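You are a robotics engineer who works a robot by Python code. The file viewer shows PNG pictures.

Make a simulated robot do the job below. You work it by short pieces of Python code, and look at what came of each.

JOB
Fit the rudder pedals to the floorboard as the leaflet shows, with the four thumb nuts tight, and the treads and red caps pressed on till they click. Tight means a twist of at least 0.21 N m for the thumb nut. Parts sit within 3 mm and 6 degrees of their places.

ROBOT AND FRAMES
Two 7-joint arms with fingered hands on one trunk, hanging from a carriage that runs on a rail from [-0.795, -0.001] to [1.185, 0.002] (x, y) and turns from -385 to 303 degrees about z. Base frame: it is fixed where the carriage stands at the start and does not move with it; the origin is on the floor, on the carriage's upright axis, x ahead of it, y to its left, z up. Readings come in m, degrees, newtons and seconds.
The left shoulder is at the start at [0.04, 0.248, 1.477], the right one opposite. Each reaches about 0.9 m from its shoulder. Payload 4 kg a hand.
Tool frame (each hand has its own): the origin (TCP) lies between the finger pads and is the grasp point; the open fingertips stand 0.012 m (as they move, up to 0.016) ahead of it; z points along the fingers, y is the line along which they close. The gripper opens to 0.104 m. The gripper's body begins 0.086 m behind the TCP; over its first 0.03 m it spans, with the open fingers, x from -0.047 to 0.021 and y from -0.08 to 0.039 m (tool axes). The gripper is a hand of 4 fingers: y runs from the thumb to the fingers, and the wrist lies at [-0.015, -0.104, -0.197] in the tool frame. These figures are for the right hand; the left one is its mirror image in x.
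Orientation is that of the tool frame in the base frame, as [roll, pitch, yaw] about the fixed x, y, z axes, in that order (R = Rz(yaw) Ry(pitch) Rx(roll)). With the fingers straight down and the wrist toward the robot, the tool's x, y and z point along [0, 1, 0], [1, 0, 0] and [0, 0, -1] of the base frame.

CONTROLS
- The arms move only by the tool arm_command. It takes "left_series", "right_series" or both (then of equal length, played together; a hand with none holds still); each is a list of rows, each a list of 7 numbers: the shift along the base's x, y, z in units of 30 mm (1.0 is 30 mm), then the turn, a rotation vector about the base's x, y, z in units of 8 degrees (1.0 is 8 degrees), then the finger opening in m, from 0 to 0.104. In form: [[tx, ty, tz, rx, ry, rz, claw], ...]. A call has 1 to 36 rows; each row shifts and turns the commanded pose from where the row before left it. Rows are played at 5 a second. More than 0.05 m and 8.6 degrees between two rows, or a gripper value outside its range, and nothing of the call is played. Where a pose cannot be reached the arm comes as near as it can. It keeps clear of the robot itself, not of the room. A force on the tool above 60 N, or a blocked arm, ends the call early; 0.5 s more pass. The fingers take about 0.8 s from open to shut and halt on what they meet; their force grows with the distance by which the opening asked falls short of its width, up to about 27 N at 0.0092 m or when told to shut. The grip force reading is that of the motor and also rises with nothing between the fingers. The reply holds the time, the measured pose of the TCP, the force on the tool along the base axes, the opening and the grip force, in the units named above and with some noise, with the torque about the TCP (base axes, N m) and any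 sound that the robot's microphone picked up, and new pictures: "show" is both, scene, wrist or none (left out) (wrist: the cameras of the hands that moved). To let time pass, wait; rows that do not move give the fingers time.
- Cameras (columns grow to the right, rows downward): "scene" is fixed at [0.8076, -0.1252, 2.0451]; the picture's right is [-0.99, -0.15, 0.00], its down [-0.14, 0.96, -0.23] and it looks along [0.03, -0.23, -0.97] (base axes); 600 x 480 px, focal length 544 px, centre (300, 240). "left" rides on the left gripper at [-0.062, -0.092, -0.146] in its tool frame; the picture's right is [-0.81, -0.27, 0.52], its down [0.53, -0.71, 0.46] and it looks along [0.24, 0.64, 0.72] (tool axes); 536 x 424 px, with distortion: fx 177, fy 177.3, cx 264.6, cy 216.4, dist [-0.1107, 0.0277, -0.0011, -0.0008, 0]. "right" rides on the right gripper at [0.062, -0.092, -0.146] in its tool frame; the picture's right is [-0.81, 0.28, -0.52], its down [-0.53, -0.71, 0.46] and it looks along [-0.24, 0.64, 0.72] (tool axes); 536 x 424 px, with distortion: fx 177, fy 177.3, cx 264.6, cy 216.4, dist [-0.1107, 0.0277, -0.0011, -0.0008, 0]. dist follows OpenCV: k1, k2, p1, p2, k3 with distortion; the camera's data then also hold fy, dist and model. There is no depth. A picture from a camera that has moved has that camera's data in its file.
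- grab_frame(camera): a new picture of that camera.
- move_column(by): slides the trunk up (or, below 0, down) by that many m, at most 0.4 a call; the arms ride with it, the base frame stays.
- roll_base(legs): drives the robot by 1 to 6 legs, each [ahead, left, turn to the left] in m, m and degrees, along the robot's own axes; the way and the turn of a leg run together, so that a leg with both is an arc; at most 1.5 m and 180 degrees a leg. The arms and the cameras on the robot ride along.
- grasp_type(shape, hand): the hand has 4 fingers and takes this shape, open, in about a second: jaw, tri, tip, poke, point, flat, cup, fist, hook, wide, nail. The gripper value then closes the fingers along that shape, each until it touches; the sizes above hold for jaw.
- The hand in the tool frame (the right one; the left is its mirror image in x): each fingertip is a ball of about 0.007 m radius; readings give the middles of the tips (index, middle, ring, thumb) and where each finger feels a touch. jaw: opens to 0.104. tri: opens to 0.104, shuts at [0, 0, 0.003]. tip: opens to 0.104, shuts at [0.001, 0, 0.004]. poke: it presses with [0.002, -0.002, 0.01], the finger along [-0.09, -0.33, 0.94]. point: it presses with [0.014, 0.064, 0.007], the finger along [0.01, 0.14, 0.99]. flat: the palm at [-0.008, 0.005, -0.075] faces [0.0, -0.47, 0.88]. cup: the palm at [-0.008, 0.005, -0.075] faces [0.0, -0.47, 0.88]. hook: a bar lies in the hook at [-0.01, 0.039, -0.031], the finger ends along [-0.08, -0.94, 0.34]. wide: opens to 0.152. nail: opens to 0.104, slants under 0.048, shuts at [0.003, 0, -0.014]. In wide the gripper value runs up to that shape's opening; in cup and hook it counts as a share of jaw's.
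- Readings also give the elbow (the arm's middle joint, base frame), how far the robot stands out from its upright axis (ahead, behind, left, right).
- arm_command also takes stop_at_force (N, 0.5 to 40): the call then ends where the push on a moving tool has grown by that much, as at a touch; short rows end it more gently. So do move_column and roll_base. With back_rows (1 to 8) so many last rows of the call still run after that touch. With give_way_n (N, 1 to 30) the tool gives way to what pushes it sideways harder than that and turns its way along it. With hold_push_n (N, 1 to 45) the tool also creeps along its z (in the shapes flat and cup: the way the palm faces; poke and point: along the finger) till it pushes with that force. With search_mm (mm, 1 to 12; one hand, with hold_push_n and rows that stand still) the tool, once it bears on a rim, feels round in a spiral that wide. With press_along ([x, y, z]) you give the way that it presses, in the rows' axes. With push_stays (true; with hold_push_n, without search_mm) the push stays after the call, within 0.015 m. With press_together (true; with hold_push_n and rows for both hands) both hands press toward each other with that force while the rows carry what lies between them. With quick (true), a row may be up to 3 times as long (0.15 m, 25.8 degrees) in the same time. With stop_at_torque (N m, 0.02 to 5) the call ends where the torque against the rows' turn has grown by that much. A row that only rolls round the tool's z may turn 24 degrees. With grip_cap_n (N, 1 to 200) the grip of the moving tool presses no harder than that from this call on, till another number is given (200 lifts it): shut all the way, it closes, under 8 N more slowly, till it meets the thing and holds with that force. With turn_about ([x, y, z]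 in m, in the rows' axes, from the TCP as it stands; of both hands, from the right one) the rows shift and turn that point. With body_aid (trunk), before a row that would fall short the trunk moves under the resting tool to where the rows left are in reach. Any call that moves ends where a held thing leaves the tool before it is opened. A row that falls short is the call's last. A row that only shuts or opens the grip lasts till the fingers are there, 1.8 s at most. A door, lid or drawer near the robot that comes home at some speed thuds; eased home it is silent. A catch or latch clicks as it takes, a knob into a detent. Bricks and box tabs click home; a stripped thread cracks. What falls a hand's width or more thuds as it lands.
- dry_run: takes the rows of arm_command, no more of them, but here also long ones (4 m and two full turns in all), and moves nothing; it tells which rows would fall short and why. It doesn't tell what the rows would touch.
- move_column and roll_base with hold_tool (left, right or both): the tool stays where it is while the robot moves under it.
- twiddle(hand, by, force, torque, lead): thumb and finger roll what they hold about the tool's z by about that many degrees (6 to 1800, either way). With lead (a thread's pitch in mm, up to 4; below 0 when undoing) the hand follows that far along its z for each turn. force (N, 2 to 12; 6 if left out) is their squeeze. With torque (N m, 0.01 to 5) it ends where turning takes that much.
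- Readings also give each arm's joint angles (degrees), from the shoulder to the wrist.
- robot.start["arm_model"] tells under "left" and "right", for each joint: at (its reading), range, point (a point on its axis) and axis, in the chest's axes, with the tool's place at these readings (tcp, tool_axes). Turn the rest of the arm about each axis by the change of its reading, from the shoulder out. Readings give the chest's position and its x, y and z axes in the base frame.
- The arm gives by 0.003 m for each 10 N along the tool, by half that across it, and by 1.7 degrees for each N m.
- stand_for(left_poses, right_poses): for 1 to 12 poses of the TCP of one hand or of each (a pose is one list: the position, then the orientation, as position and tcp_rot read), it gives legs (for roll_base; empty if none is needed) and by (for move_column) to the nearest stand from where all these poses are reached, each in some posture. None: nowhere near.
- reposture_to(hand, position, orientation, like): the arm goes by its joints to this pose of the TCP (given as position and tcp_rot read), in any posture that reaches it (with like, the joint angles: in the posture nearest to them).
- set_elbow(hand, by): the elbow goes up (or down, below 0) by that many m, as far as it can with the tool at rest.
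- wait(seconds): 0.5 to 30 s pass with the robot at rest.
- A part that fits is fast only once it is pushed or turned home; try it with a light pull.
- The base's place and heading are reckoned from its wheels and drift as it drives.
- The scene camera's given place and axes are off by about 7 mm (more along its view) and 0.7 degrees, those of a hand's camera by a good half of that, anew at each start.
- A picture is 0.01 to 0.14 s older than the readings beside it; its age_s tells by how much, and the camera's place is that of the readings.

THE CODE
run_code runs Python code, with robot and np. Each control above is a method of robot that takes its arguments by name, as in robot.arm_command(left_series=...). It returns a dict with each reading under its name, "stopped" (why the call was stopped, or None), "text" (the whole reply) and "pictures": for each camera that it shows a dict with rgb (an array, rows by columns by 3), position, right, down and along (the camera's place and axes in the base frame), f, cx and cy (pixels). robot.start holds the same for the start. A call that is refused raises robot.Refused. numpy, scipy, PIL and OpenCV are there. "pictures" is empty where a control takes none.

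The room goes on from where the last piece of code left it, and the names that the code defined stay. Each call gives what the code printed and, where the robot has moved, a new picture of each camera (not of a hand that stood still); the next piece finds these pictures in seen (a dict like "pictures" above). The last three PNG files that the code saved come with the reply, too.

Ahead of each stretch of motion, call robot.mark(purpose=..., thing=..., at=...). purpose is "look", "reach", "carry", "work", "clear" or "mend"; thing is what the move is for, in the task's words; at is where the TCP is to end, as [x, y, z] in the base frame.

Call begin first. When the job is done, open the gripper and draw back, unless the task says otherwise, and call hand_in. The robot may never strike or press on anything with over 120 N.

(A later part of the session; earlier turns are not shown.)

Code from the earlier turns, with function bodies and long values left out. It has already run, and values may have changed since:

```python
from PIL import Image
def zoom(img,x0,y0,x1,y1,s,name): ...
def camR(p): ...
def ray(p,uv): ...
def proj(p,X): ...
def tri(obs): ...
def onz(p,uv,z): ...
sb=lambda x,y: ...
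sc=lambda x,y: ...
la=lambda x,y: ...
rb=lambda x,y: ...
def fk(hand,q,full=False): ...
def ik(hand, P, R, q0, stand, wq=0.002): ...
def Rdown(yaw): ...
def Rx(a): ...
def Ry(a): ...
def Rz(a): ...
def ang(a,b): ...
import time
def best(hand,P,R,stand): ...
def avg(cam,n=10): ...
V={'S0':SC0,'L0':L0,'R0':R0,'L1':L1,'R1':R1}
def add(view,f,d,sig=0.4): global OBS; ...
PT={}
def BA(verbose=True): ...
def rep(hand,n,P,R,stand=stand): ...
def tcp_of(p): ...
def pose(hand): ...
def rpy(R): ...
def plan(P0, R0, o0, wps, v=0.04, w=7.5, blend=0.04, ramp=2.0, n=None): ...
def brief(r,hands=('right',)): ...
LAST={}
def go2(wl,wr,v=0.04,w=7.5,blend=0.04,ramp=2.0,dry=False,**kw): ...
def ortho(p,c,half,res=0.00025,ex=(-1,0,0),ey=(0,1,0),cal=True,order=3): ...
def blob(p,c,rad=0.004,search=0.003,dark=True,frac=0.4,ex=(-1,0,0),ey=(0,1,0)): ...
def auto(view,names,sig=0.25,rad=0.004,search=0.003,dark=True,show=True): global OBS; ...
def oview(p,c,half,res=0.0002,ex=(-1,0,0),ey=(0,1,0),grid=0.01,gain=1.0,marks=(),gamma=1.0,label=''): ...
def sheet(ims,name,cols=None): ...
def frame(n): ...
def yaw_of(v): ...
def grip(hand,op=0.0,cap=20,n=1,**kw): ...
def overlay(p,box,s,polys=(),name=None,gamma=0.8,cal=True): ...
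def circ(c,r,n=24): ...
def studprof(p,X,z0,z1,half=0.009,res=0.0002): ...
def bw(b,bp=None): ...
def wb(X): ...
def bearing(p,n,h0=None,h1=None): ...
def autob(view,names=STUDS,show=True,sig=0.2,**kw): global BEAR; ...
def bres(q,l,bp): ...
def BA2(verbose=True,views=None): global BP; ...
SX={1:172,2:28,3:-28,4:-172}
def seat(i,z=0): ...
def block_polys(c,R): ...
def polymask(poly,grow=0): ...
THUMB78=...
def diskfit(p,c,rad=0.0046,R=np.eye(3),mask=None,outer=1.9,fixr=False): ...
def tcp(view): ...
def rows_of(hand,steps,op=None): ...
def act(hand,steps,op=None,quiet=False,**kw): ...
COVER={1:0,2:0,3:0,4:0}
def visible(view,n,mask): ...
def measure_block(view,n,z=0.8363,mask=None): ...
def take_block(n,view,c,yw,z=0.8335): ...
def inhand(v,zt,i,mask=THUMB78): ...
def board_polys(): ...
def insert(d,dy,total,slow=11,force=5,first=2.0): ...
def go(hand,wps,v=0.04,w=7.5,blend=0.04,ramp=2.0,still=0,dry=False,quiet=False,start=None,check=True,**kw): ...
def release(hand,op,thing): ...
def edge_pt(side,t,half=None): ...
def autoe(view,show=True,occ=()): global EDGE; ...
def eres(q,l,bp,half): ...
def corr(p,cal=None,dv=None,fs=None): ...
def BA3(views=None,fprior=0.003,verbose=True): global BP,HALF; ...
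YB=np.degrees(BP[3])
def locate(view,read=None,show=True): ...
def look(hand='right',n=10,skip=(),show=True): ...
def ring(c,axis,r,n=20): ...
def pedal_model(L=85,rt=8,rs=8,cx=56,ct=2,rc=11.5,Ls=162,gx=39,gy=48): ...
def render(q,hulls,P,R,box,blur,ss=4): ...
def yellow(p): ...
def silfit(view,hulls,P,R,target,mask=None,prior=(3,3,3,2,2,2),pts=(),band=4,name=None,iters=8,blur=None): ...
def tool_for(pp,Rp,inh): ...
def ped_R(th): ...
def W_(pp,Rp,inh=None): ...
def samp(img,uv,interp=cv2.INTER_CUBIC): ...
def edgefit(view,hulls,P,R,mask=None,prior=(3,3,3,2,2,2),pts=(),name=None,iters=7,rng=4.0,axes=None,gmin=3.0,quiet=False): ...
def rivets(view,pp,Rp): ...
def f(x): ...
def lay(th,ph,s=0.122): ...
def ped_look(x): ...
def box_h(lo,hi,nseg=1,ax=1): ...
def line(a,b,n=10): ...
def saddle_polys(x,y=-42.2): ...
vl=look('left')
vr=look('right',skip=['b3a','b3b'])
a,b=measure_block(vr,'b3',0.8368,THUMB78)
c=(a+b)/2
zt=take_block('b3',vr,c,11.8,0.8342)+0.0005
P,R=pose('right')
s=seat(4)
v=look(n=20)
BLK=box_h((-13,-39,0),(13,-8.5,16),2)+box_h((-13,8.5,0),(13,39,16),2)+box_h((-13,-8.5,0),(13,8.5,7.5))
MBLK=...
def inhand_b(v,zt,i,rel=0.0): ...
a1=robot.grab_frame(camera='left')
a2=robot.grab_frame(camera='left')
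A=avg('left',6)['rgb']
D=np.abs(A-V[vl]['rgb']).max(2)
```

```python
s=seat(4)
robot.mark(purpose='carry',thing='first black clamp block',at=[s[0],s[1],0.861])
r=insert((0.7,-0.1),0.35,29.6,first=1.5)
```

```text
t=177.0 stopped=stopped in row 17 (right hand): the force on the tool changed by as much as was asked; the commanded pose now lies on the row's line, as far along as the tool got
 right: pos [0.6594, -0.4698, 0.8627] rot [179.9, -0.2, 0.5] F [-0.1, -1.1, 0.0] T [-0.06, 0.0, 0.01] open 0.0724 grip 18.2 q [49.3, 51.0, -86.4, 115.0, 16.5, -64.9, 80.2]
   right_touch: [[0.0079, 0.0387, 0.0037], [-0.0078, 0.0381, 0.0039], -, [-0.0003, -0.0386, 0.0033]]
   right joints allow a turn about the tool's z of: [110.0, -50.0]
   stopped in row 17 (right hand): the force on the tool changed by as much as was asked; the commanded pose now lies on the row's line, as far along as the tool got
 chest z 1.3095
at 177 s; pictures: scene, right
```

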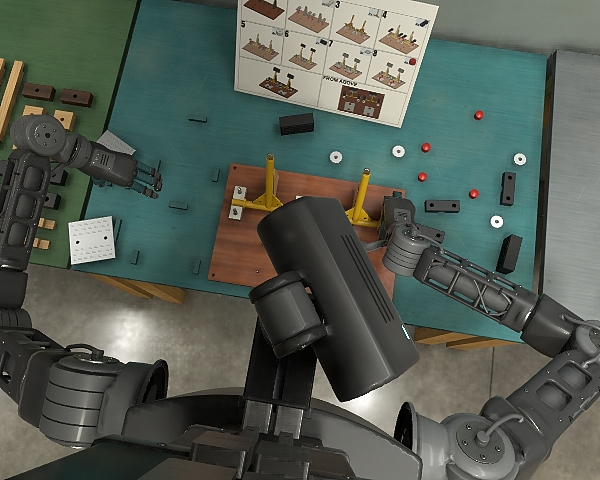

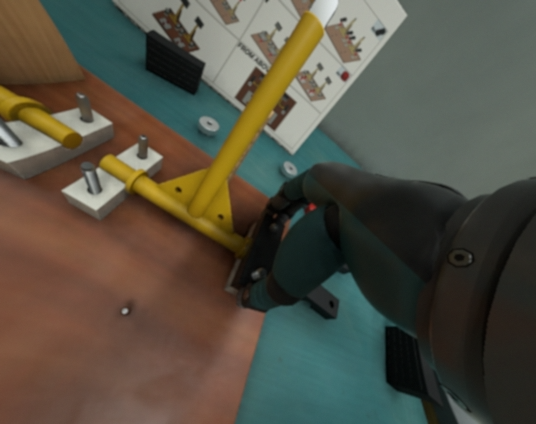

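```python
COVER[4]=2
release('right',0.085,'first black clamp block')
c=(PT['b1a']+PT['b1b'])/2; yw=yaw_of(PT['b1a']-PT['b1b']); P,R=pose('right'); print(c,yw)
robot.mark(purpose='reach',thing='second black clamp block',at=[c[0],c[1],0.834])
r=go('right',[([P[0],P[1],0.897],None,None),([0.61,-0.47,0.897],Rdown(25),None),([c[0],c[1],0.868],Rdown(yw),None)],v=0.035,blend=0.02)
v=look(n=8,skip=['b1a','b1b']); a,b=measure_block(v,'b1',0.8368,THUMB78); print(np.linalg.norm(a-b),(a+b)/2,yaw_of(a-b),tcp(v)[0])
sheet([oview(V[v],c,(0.08,0.05),0.0002,gamma=0.7,marks=[a,b])],'a.png')
```

```text
released [0.6593, -0.4694, 0.8623] 0.0849 [-0.1, 0.1, -0.5] []
[ 0.5622 -0.4725  0.8371] 81.26923964756142
t=185.2 stopped=None
 right: pos [0.5619, -0.4714, 0.8686] rot [-180.0, -0.1, 81.2] F [-0.1, -0.1, 0.1] T [0.01, 0.02, 0.02] open 0.0849 grip 0.1 q [62.1, 61.8, -92.0, 93.0, 113.1, -44.1, -69.7]
   right joints allow a turn about the tool's z of: [20.0, -140.0]
 chest z 1.3098
R40 dv [ 0.8  -0.51  0.09] [-0.   -0.02  0.02] sd [0.26 0.21 0.22] res {'b2b': [-0.0, -0.2], 'BR': [0.1, 0.1]} {'pinR1': -0.2, 'pinR2': -0.2} edges 13 0.11
b1a [0.1 0.1] [  8.82 -37.26   0.03]
b1b [0.1 0.1] [  9.18 -36.91   0.04]
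0.05196779778338324 [ 0.5623 -0.4725  0.8368] 81.29655997504321 [ 0.5633 -0.4714  0.8683]
at 189 s; pictures: scene, right, a.png
```

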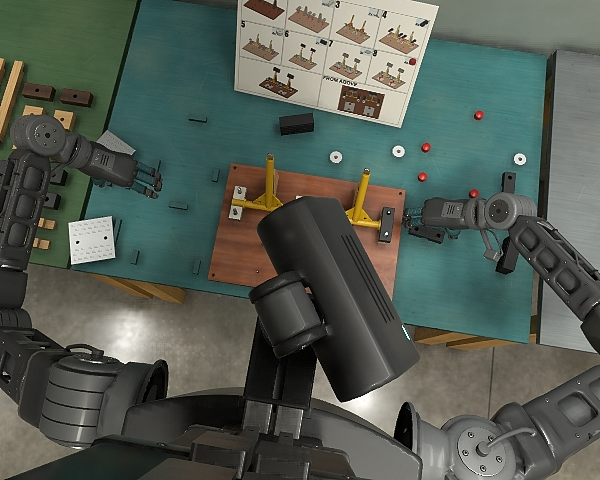

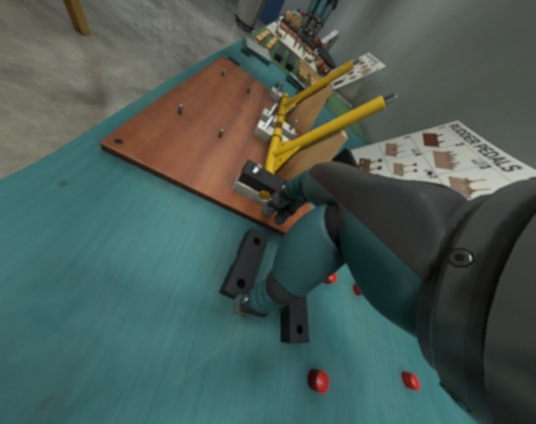

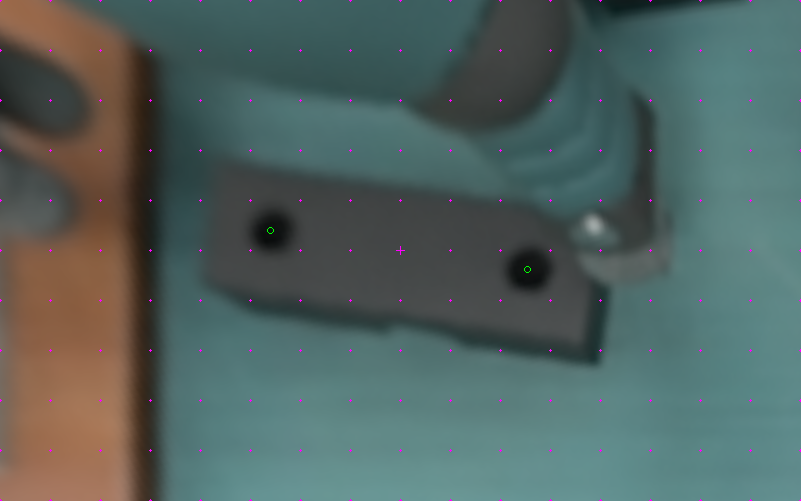

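```python
c=(a+b)/2+[-0.0005,0,0]
zt=take_block('b1',v,c,81.3,0.8345)+0.0005; print(zt); rel=81.3-LAST['r']['right_tcp_rot'][2]
P,R=pose('right'); s=seat(3)
robot.mark(purpose='carry',thing='second black clamp block',at=[s[0],s[1],0.861])
r=go('right',[(P+[0.0,0.005,0.06],None,None),([0.64,-0.40,0.905],Rdown(35),None),([0.73,-0.388,0.905],Rdown(4),None),([s[0],-0.40,0.903],Rdown(YB),None),([s[0],s[1],0.900],None,None),([s[0],s[1],0.891],None,None)],v=0.035,blend=0.025)
v=look(n=12); inhand_b(v,zt,3,rel)
overlay(V[v],(0,100,370,400),4,board_polys(),'b.png')
```

```text
t=192.8 stopped=None
 right: pos [0.5603, -0.4731, 0.8352] rot [179.9, 0.2, 81.0] F [0.9, -0.7, -0.4] T [-0.01, 0.0, -0.01] open 0.0849 grip 0.1 q [59.8, 59.3, -93.4, 88.6, 115.2, -41.4, -74.3]
   right joints allow a turn about the tool's z of: [20.0, -130.0]
 chest z 1.3096
t=194.1 stopped=None
 right: pos [0.5605, -0.473, 0.8353] rot [179.9, 0.2, 81.0] F [0.5, 0.1, 0.3] T [0.03, 0.01, 0.02] open 0.0742 grip 18.4 q [59.9, 59.3, -93.4, 88.7, 115.1, -41.4, -74.2]
   left_mean force: [-0.06, 0.22, -0.09]
   right_mean force: [0.29, -0.19, 0.05]
   right_touch: [[0.0079, 0.0397, 0.0037], [-0.0094, 0.0387, 0.0043], -, [-0.0007, -0.0382, 0.0028]]
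   right joints allow a turn about the tool's z of: [20.0, -130.0]
 chest z 1.3096
[[0.0081, 0.0442, 0.0038], [-0.0086, 0.0443, 0.0034], [-0.0249, -0.007, -0.0604], [0.0004, -0.0438, 0.0034]]
0.001500000000000001
t=199.6 stopped=None
 right: pos [0.8042, -0.4696, 0.8907] rot [179.9, -0.1, 0.2] F [0.8, -1.1, -0.4] T [-0.03, 0.01, -0.01] open 0.0739 grip 17.9 q [51.7, 27.9, -85.7, 107.7, 16.8, -81.0, 83.2]
   right_touch: [[0.0068, 0.0391, 0.0038], [-0.0078, 0.0391, 0.0041], -, [-0.0004, -0.0382, 0.0031]]
   right joints allow a turn about the tool's z of: [100.0, -230.0]
 chest z 1.3095
R41 dv [ 0.04 -0.48  0.32] [ 0.01 -0.   -0.01] sd [0.25 0.26 0.17] res {'TL': [0.2, 0.3]} {'pinR1': 0.1} edges 12 0.13
far hole [-0.13 25.91 -1.5 ] [  9.2  -16.76   0.09]
fit [ 0.56 -0.01 -0.05  0.19 -0.   -0.68] sd [0.14 0.22 0.32 0.38 0.38 0.2 ] mad 0.1 bias 0.04 n 90
hole+grasp centre in tool [-0.27 -0.09 -1.5 ] shift [-0.24  0.56] turn -0.5 top 61.4
edges centre in tool [ 0.29 -0.08 -1.45] shift [-0.8   0.57] turn 0.18 top 61.4
tcp [ 0.8041 -0.4692  0.8905] [179.94  -0.02   0.29]
at 205 s; pictures: scene, right, a.png, b.png
```

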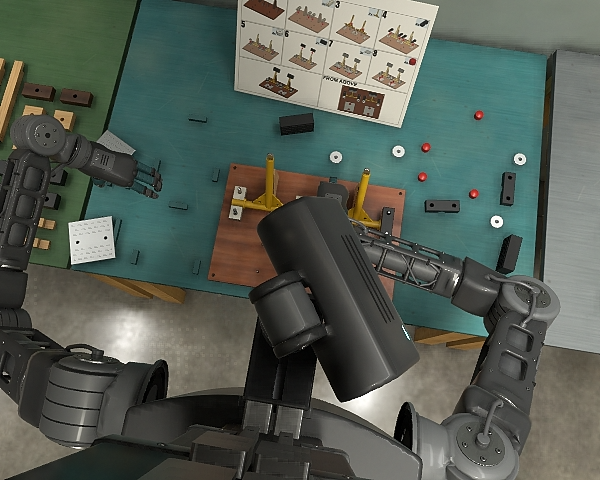

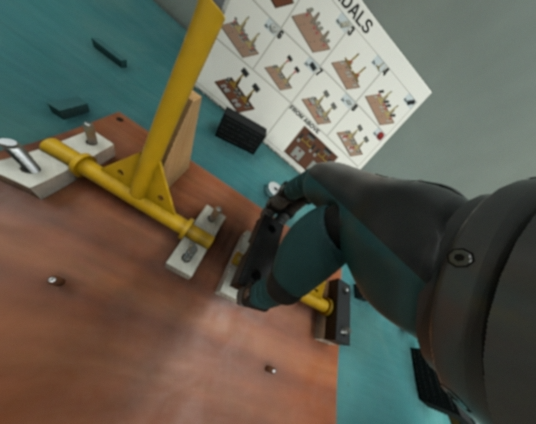

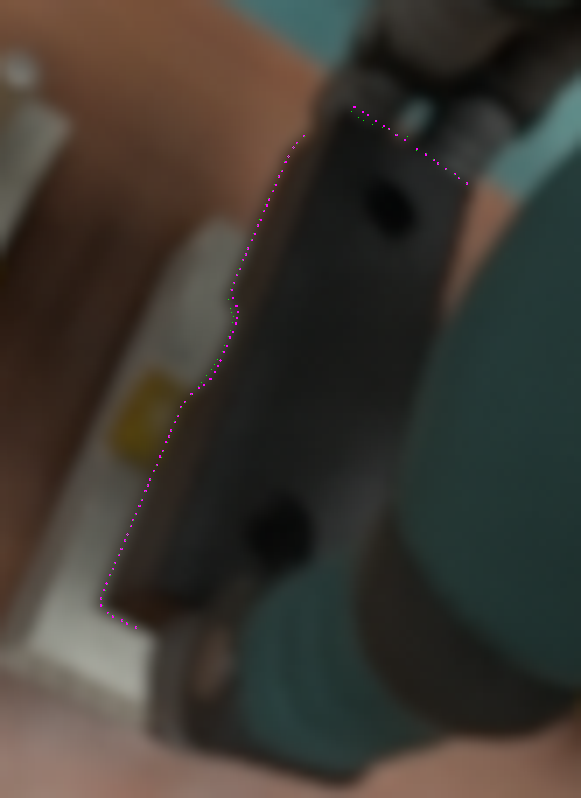

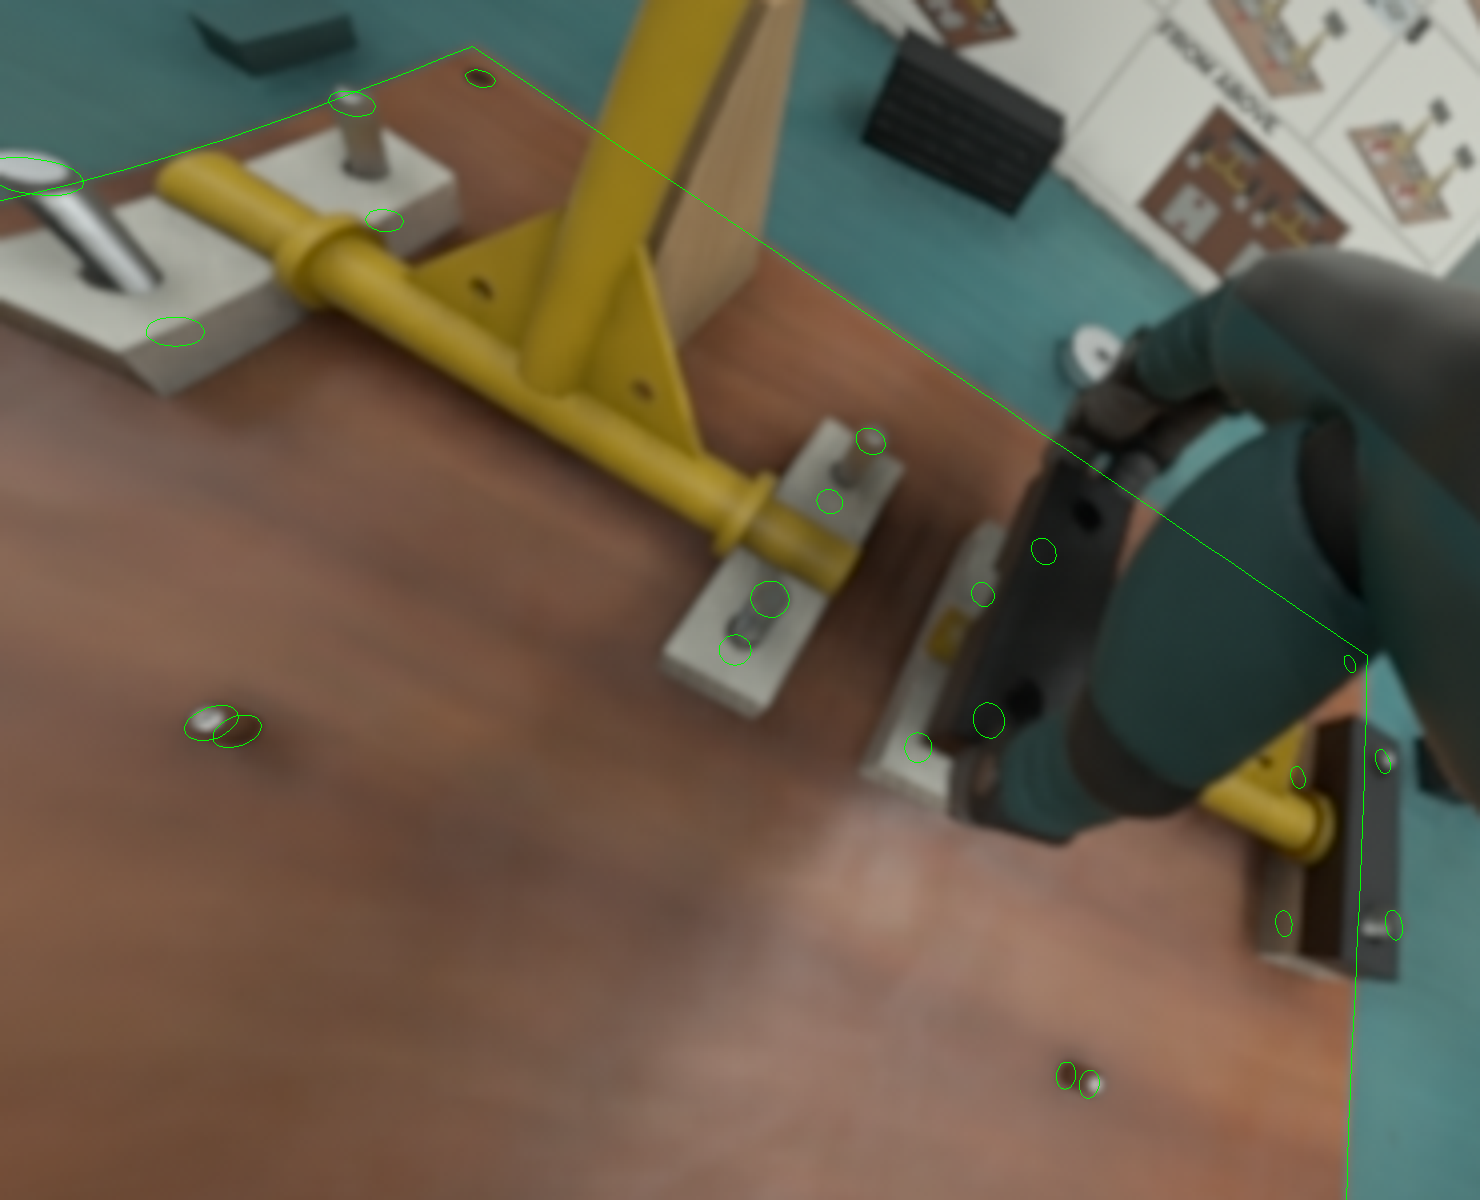

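```python
r=insert((-0.45,0.45),0.0,27.6,first=0.6)
```

```text
t=210.3 stopped=stopped in row 15 (right hand): the force on the tool changed by as much as was asked; the commanded pose now lies on the row's line, as far along as the tool got
 right: pos [0.8051, -0.469, 0.8641] rot [179.9, -0.1, 0.2] F [-0.8, 0.4, 1.8] T [0.04, 0.01, 0.0] open 0.0721 grip 17.8 q [49.6, 27.2, -86.6, 104.7, 14.4, -78.4, 83.7]
   right_touch: [[0.0092, 0.039, 0.0038], [-0.0086, 0.0389, 0.0037], -, [0.001, -0.0391, 0.0029]]
   right joints allow a turn about the tool's z of: [100.0, -70.0]
   stopped in row 15 (right hand): the force on the tool changed by as much as was asked; the commanded pose now lies on the row's line, as far along as the tool got
 chest z 1.3095
at 211 s; pictures: scene, right
```

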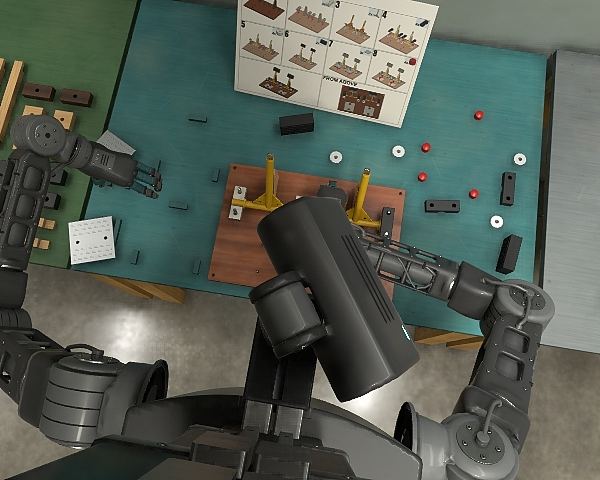

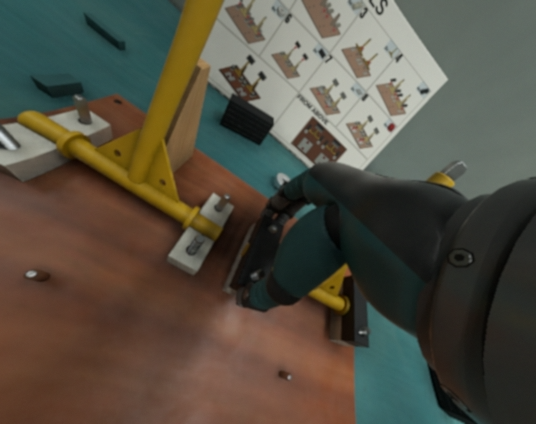

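```python
COVER[3]=2
release('right',0.088,'second black clamp block')
c=(PT['b2a']+PT['b2b'])/2; yw=yaw_of(PT['b2a']-PT['b2b']); P,R=pose('right'); print(c,yw)
robot.mark(purpose='reach',thing='third black clamp block',at=[c[0],c[1],0.834])
r=go('right',[([P[0],P[1],0.898],None,None),([0.80,-0.395,0.903],None,None),([0.70,-0.385,0.903],Rdown(10),None),([0.59,-0.43,0.90],Rdown(50),None),([c[0],c[1]+0.01,0.885],Rdown(yw-3),None),([c[0],c[1],0.868],Rdown(yw),None)],v=0.04,blend=0.025)
v=look(n=8,skip=['b2a','b2b']); a,b=measure_block(v,'b2',0.8368,THUMB78); print(np.linalg.norm(a-b),(a+b)/2,yaw_of(a-b),tcp(v)[0])
```

```text
released [0.8051, -0.469, 0.8636] 0.0877 [0.5, -0.2, -0.1] []
[ 0.5334 -0.5426  0.8371] 98.34789823276004
t=220.0 stopped=None
 right: pos [0.5326, -0.5423, 0.8683] rot [179.6, -0.1, 98.2] F [-0.3, 0.1, -0.1] T [0.0, -0.03, -0.02] open 0.0877 grip 0.1 q [65.9, 47.5, -90.5, 64.8, 123.6, -65.4, -96.7]
   right joints allow a turn about the tool's z of: [50.0, -90.0]
 chest z 1.3088
R42 dv [-0.19  0.29  0.04] [ 0.01 -0.01  0.  ] sd [0.39 0.37 0.43] res {'BR': [0.0, -0.2]} {'pinR1': -0.0, 'pinR2': -0.1} edges 0 0.0
b2a [-0.2  0.1] [  8.82 -40.69   0.02]
b2b [-0.1  0.1] [  9.16 -39.67   0.04]
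0.05183434413963125 [ 0.5333 -0.5425  0.8368] 98.38362316445327 [ 0.5329 -0.5421  0.8691]
at 223 s; pictures: scene, right
```

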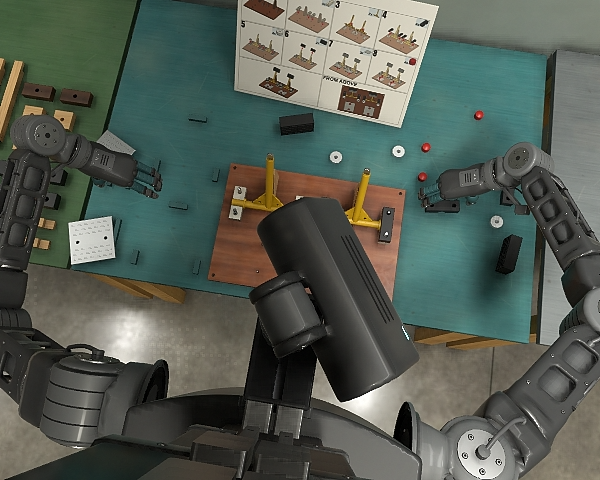

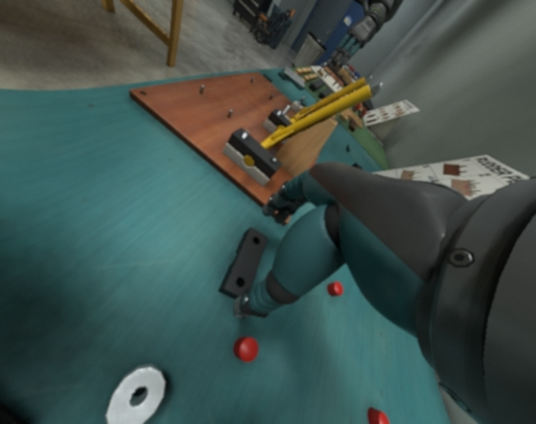

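```python
c=(a+b)/2
zt=take_block('b2',v,c,98.4,0.834)+0.0005; print(zt); rel=98.38-LAST['r']['right_tcp_rot'][2]
P,R=pose('right'); s=seat(2)
robot.mark(purpose='carry',thing='third black clamp block',at=[s[0],s[1],0.861])
r=go('right',[(P+[0.0,0.01,0.05],None,None),([0.59,-0.44,0.905],Rdown(55),None),([0.71,-0.385,0.905],Rdown(10),None),([s[0],-0.40,0.903],Rdown(YB),None),([s[0],s[1],0.900],None,None),([s[0],s[1],0.892],None,None)],v=0.04,blend=0.025)
v=look(n=12); inhand_b(v,zt,2,rel)
overlay(V[v],(0,100,370,400),4,board_polys(),'b.png')
```

```text
t=227.5 stopped=None
 right: pos [0.5324, -0.5421, 0.8344] rot [-179.8, 0.0, 98.2] F [0.8, 0.1, -0.3] T [0.05, -0.01, 0.02] open 0.0877 grip 0.0 q [63.2, 43.8, -91.3, 58.9, 124.4, -63.8, -100.5]
   right joints allow a turn about the tool's z of: [50.0, -90.0]
 chest z 1.3103
t=228.9 stopped=None
 right: pos [0.5323, -0.542, 0.8345] rot [-179.7, 0.0, 98.2] F [0.3, 0.8, -0.5] T [-0.05, 0.02, -0.02] open 0.0749 grip 18.1 q [63.2, 43.8, -91.3, 58.9, 124.3, -63.7, -100.4]
   left_mean force: [0.23, 0.04, -0.2]
   right_mean force: [-0.11, -0.02, 0.02]
   right_touch: [[0.0087, 0.0381, 0.0048], [-0.0087, 0.0395, 0.004], -, [0.0007, -0.0394, 0.0028]]
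   right joints allow a turn about the tool's z of: [50.0, -90.0]
 chest z 1.3103
[[0.0092, 0.0443, 0.004], [-0.0091, 0.0449, 0.0035], [-0.0252, -0.0071, -0.0608], [-0.0001, -0.0436, 0.0039]]
0.002300000000000024
t=234.8 stopped=None
 right: pos [0.8609, -0.4686, 0.8903] rot [-179.8, 0.1, 0.4] F [-0.5, -0.2, -0.2] T [-0.02, -0.04, 0.0] open 0.0732 grip 17.6 q [53.9, 18.4, -88.0, 100.9, 17.9, -83.0, 85.4]
   right_touch: [[0.0074, 0.0388, 0.0044], [-0.0086, 0.039, 0.0042], -, [-0.0002, -0.0386, 0.0028]]
   right joints allow a turn about the tool's z of: [100.0, -230.0]
 chest z 1.3094
R43 dv [-0.12 -1.45  1.23] [-0.01 -0.   -0.01] sd [0.23 0.28 0.19] res {'TL': [0.3, 0.2]} {'pinR1': 0.2} edges 15 0.07
far hole [-0.16 25.88 -2.3 ] [  9.2  -14.7    0.06]
fit [ 0.46  0.18  0.11  0.12 -0.36 -0.39] sd [0.15 0.24 0.34 0.38 0.39 0.18] mad 0.18 bias 0.0 n 84
hole+grasp centre in tool [-0.24 -0.12 -2.3 ] shift [-1.28  0.32] turn -0.63 top 62.8
edges centre in tool [ 0.22 -0.3  -2.41] shift [-1.74  0.14] turn -0.24 top 62.9
tcp [ 0.8611 -0.4689  0.891 ] [-179.77   -0.01    0.54]
at 240 s; pictures: scene, right, a.png, b.png
```

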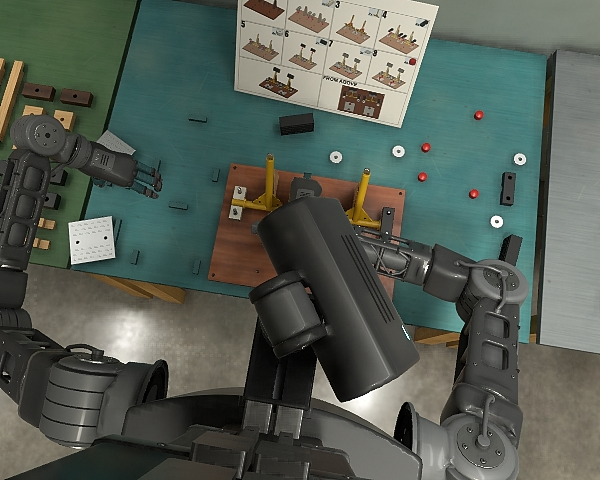

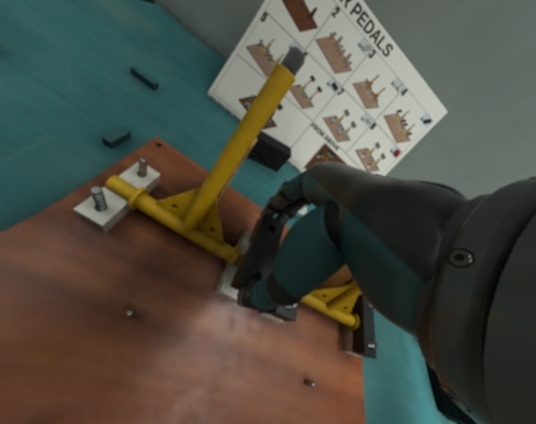

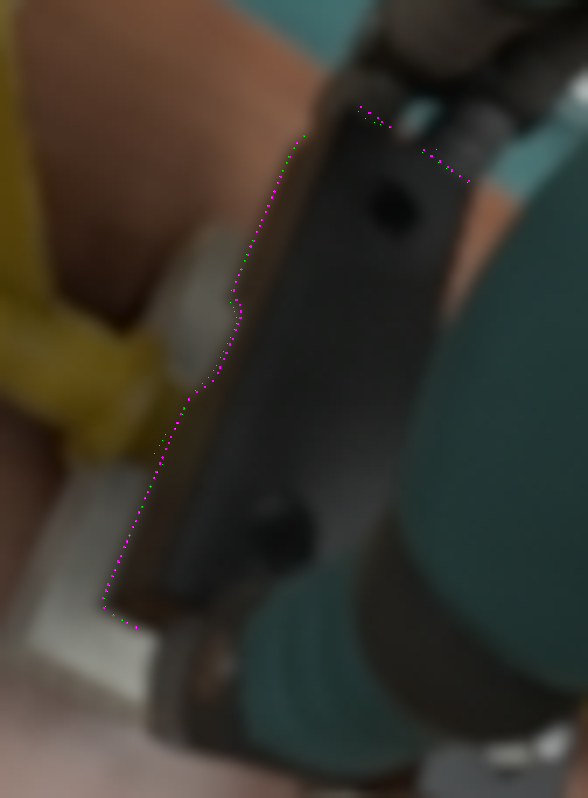

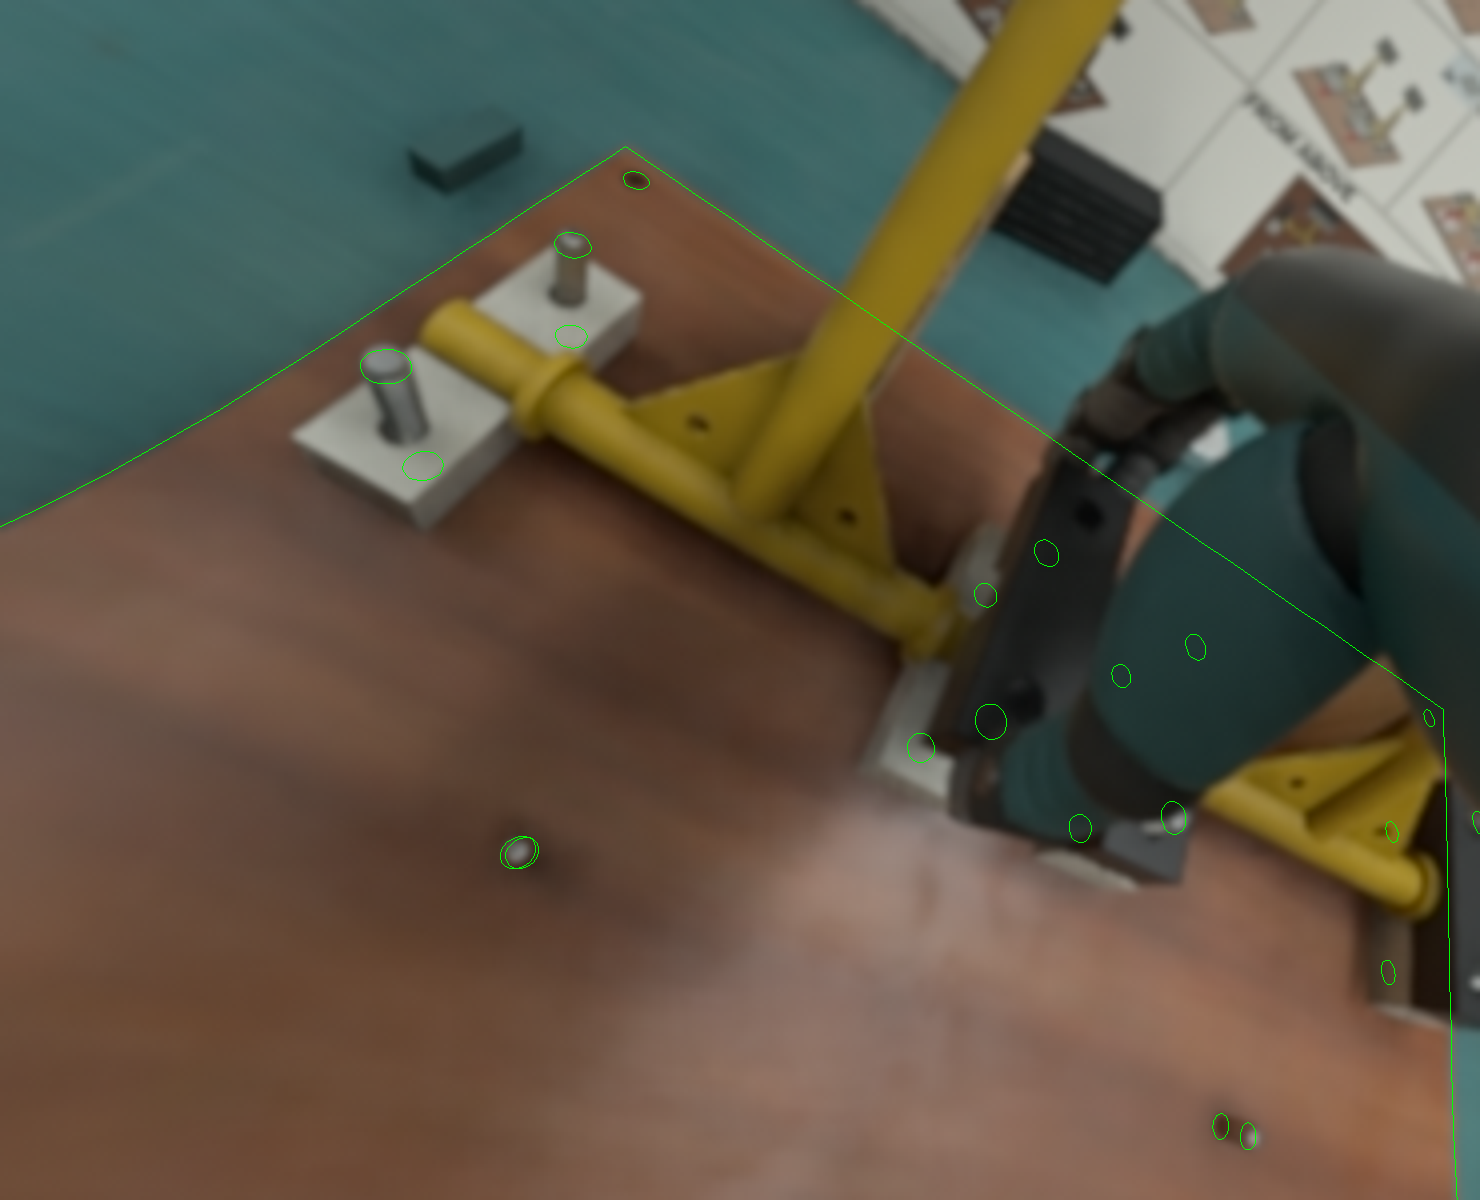

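```python
r=insert((-1.45,0.2),-0.35,29.0,first=1.2)
```

```text
t=245.7 stopped=stopped in row 16 (right hand): the force on the tool changed by as much as was asked; the commanded pose now lies on the row's line, as far along as the tool got
 right: pos [0.8586, -0.4689, 0.8637] rot [-179.9, -0.1, 0.0] F [-0.1, 0.2, 0.0] T [-0.06, -0.02, 0.04] open 0.0715 grip 17.8 q [51.7, 18.0, -88.9, 98.0, 15.4, -80.5, 86.2]
   right_touch: [[0.0081, 0.0391, 0.003], [-0.0089, 0.0389, 0.0043], -, [0.0003, -0.0391, 0.0032]]
   right joints allow a turn about the tool's z of: [110.0, -70.0]
   stopped in row 16 (right hand): the force on the tool changed by as much as was asked; the commanded pose now lies on the row's line, as far along as the tool got
 chest z 1.3093
at 246 s; pictures: scene, right
```

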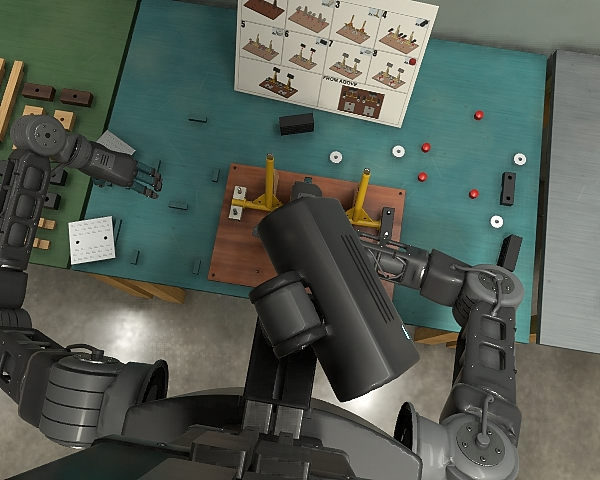

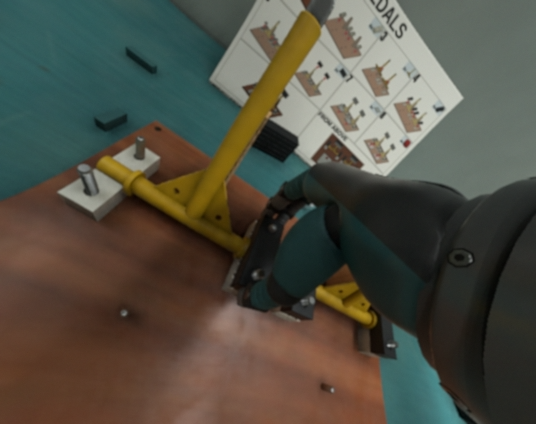

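```python
COVER[2]=2
release('right',0.088,'third black clamp block')
c=(PT['b4a']+PT['b4b'])/2; yw=yaw_of(PT['b4a']-PT['b4b']); P,R=pose('right'); print(c,yw)
robot.mark(purpose='reach',thing='fourth black clamp block',at=[c[0],c[1],0.834])
r=go('right',[([P[0],P[1],0.898],None,None),([0.855,-0.395,0.903],None,None),([0.66,-0.39,0.903],None,None),([c[0]+0.01,c[1]+0.01,0.893],Rdown(yw),None),([c[0],c[1],0.868],None,None)],v=0.04,blend=0.03)
v=look(n=8,skip=['b4a','b4b']); a,b=measure_block(v,'b4',0.8368,THUMB78); print(np.linalg.norm(a-b),(a+b)/2,yaw_of(a-b),tcp(v)[0])
```

```text
released [0.8585, -0.4689, 0.8633] 0.0879 [-0.3, 0.3, 0.3] []
[ 0.384  -0.6106  0.8371] -0.4344186022503937
t=254.9 stopped=None
 right: pos [0.3839, -0.6104, 0.8694] rot [179.9, -0.3, -0.4] F [-0.1, 0.2, 1.2] T [-0.01, -0.02, 0.0] open 0.0875 grip 0.1 q [62.3, 61.8, -89.5, 77.8, 59.8, -29.9, 34.0]
   right joints allow a turn about the tool's z of: [120.0, 0.0]
 chest z 1.3084
R44 dv [-0.11 -0.09 -0.17] [0. 0. 0.] sd [0.48 0.48 0.49] res {} {} edges 0 0.0
b4a [-1.2 -0.8] [  9.69 -15.18   0.04]
b4b [-0.7 -0.5] [ 10.01 -15.19   0.11]
0.05231673414106502 [ 0.383  -0.6113  0.8368] -0.9725163664976998 [ 0.384  -0.6103  0.8695]
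at 258 s; pictures: scene, right
```

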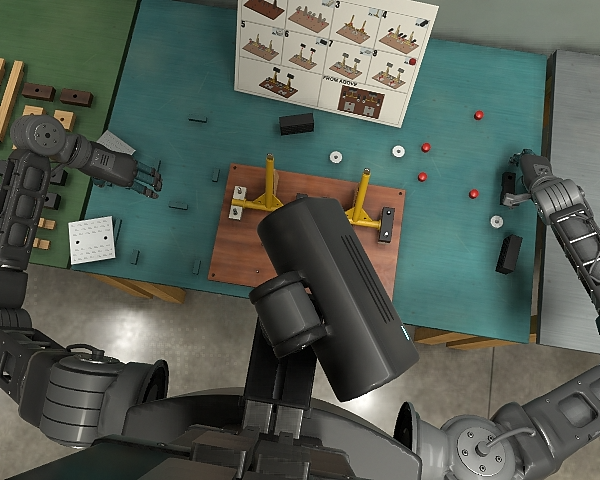

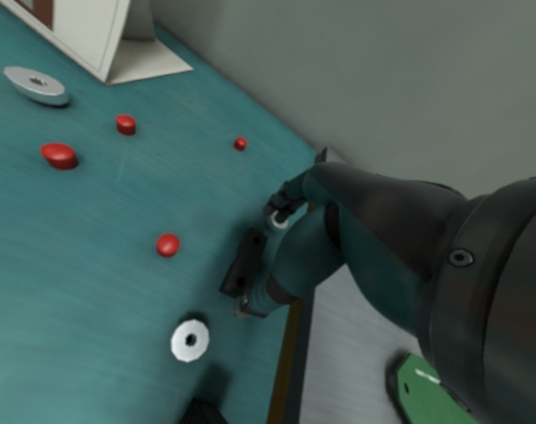

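```python
c=(a+b)/2
zt=take_block('b4',v,c,-0.6,0.834)+0.0005; print(zt); rel=-0.6-LAST['r']['right_tcp_rot'][2]
P,R=pose('right'); s=seat(1)
robot.mark(purpose='carry',thing='fourth black clamp block',at=[s[0],s[1],0.861])
r=go('right',[(P+[0.01,0.01,0.06],None,None),([0.64,-0.39,0.905],Rdown(0),None),([0.93,-0.388,0.905],Rdown(YB),None),([s[0],-0.40,0.903],None,None),([s[0],s[1],0.900],None,None),([s[0],s[1],0.892],None,None)],v=0.04,blend=0.03)
v=look(n=12); inhand_b(v,zt,1,rel)
overlay(V[v],(100,130,470,424),4,board_polys(),'b.png')
```

```text
t=262.8 stopped=None
 right: pos [0.3839, -0.6121, 0.8338] rot [179.9, -0.2, -0.4] F [0.0, 0.0, -0.9] T [-0.01, -0.03, 0.0] open 0.0875 grip 0.1 q [59.2, 58.4, -89.7, 72.4, 59.3, -26.2, 33.6]
   right joints allow a turn about the tool's z of: [110.0, 0.0]
 chest z 1.3084
t=264.2 stopped=None
 right: pos [0.3839, -0.6122, 0.834] rot [179.9, -0.2, -0.4] F [0.0, 0.1, 0.4] T [-0.03, -0.02, -0.01] open 0.0749 grip 17.9 q [59.2, 58.4, -89.7, 72.4, 59.2, -26.2, 33.6]
   left_mean force: [0.1, 0.13, 0.16]
   right_mean force: [0.01, -0.11, 0.0]
   right_touch: [[0.0082, 0.0394, 0.0039], [-0.0079, 0.0397, 0.0047], -, [0.0006, -0.038, 0.0032]]
   right joints allow a turn about the tool's z of: [110.0, 0.0]
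 chest z 1.3084
[[0.0087, 0.0438, 0.0035], [-0.0078, 0.0438, 0.0036], [-0.0257, -0.0078, -0.0611], [0.0005, -0.0433, 0.0033]]
0.0028000000000000798
t=270.5 stopped=None
 right: pos [1.0034, -0.4662, 0.8913] rot [-179.8, 0.1, -0.5] F [-0.7, -1.2, 1.0] T [0.0, 0.0, -0.01] open 0.0744 grip 18.0 q [52.8, -7.1, -86.9, 75.9, 15.6, -84.3, 85.4]
   right_touch: [[0.0075, 0.0395, 0.0037], [-0.0094, 0.0388, 0.004], -, [0.0008, -0.039, 0.0026]]
   right joints allow a turn about the tool's z of: [30.0, -140.0]
 chest z 1.3097
R45 dv [ 0.5  -0.77 -0.03] [-0.01 -0.01  0.01] sd [0.32 0.44 0.34] res {'TL': [0.0, 0.0]} {'pinR1': 0.4, 'pinL1': 2.9} edges 2 0.16
far hole [ 0.97 25.74 -2.8 ] [  9.2  -19.14   0.05]
fit [-0.09 -0.3  -0.14  0.54  0.16  0.03] sd [0.15 0.2  0.32 0.38 0.4  0.2 ] mad 0.15 bias -0.01 n 84
hole+grasp centre in tool [ 1.06 -0.26 -2.8 ] shift [-0.58 -1.18] turn 0.77 top 63.2
edges centre in tool [ 0.98  0.04 -2.66] shift [-0.49 -0.88] turn 0.74 top 63.0
tcp [ 1.0031 -0.4673  0.8909] [-179.82    0.06   -0.48]
at 276 s; pictures: scene, right, a.png, b.png
```

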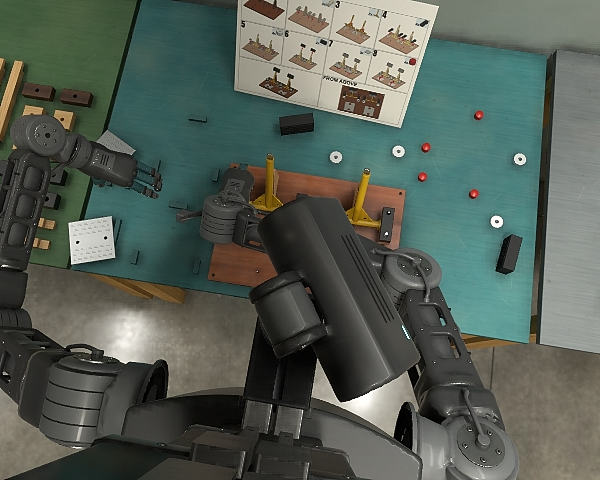

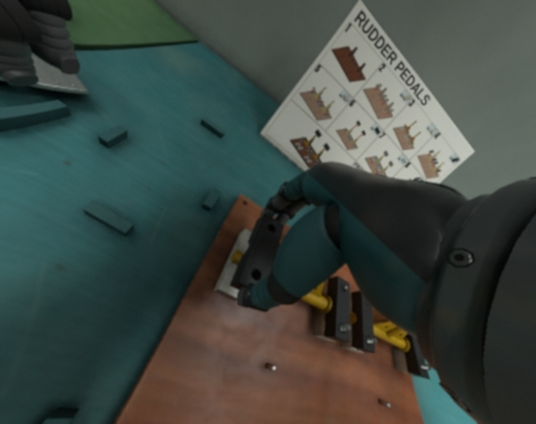

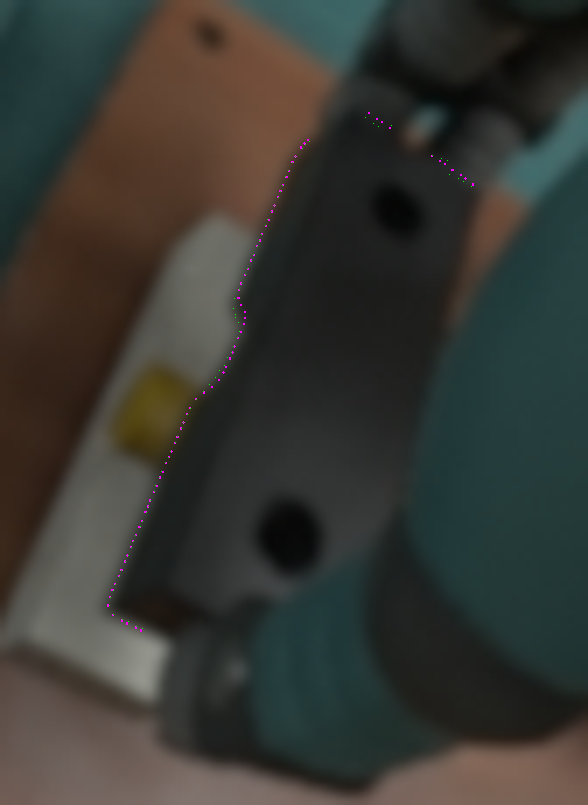

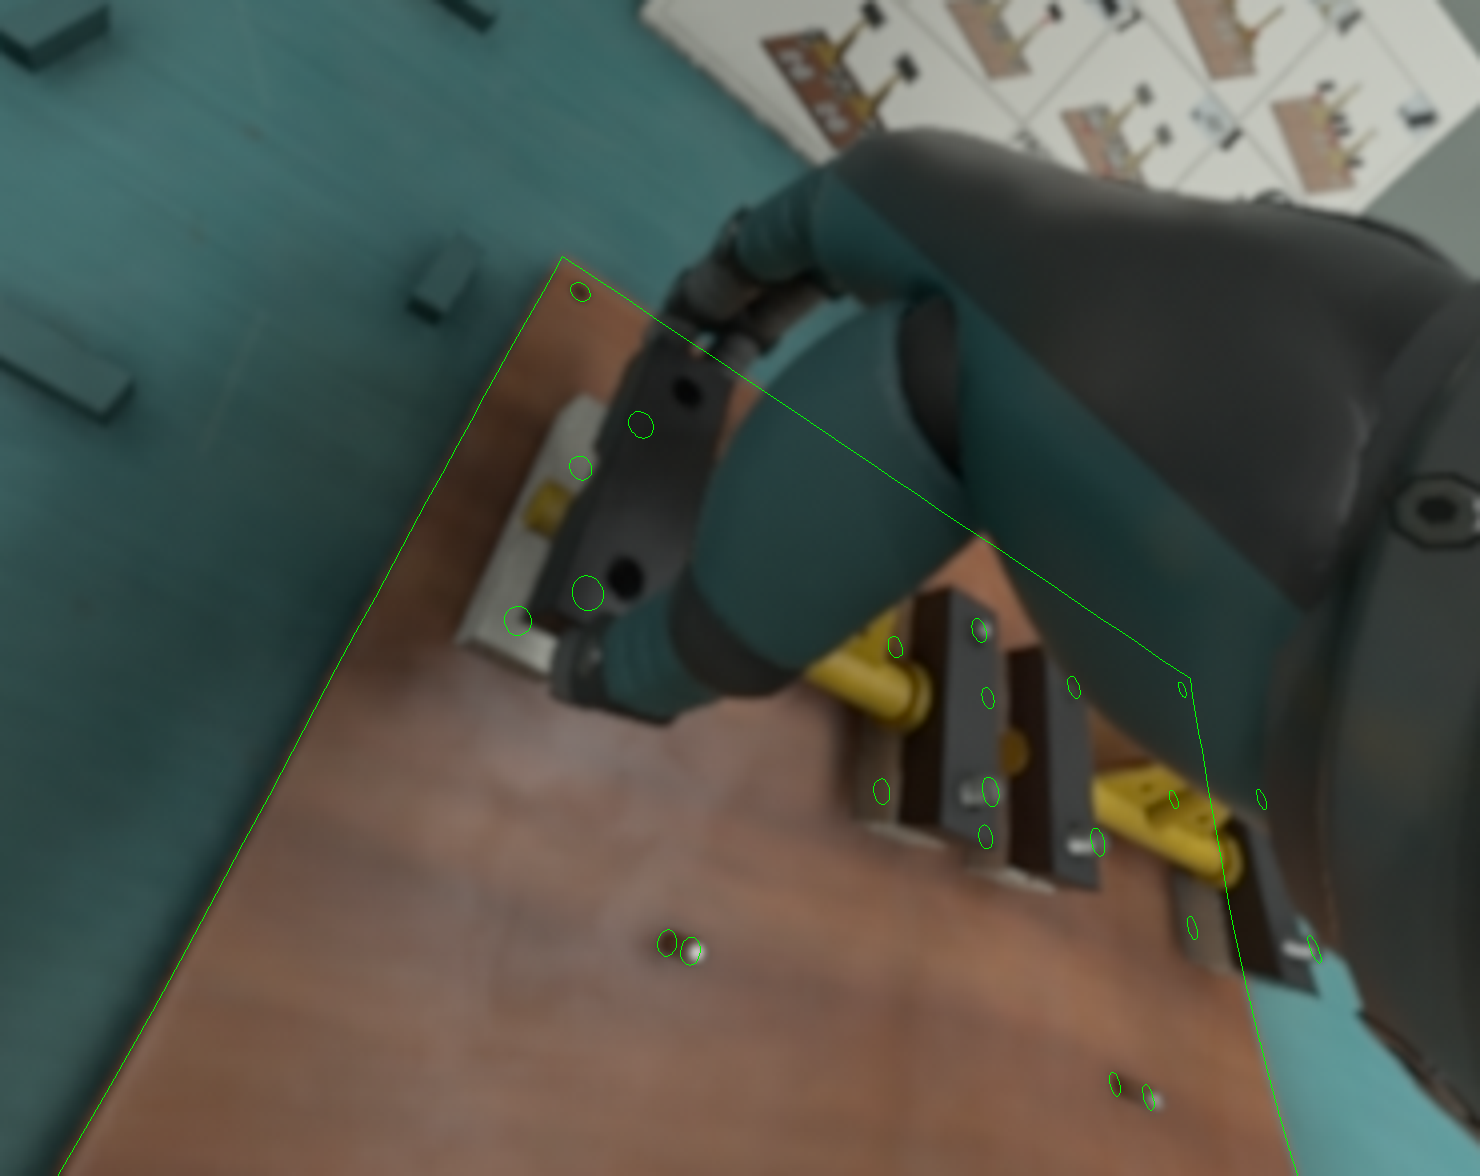

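```python
r=insert((-0.65,-1.0),0.7,29.2,first=1.2)
```

```text
t=280.7 stopped=stopped in row 13 (right hand): the force on the tool changed by as much as was asked; the commanded pose now lies on the row's line, as far along as the tool got
 right: pos [1.0027, -0.4683, 0.8716] rot [-179.9, 0.1, 0.2] F [0.2, -0.7, -0.4] T [-0.01, 0.02, -0.01] open 0.0741 grip 18.4 q [51.5, -7.3, -87.7, 73.5, 14.4, -81.4, 85.1]
   right_touch: [[0.0079, 0.0388, 0.0042], [-0.0082, 0.0391, 0.0039], -, [0.0003, -0.0396, 0.0031]]
   right joints allow a turn about the tool's z of: [30.0, -130.0]
   stopped in row 13 (right hand): the force on the tool changed by as much as was asked; the commanded pose now lies on the row's line, as far along as the tool got
 chest z 1.3097
at 281 s; pictures: scene, right
```

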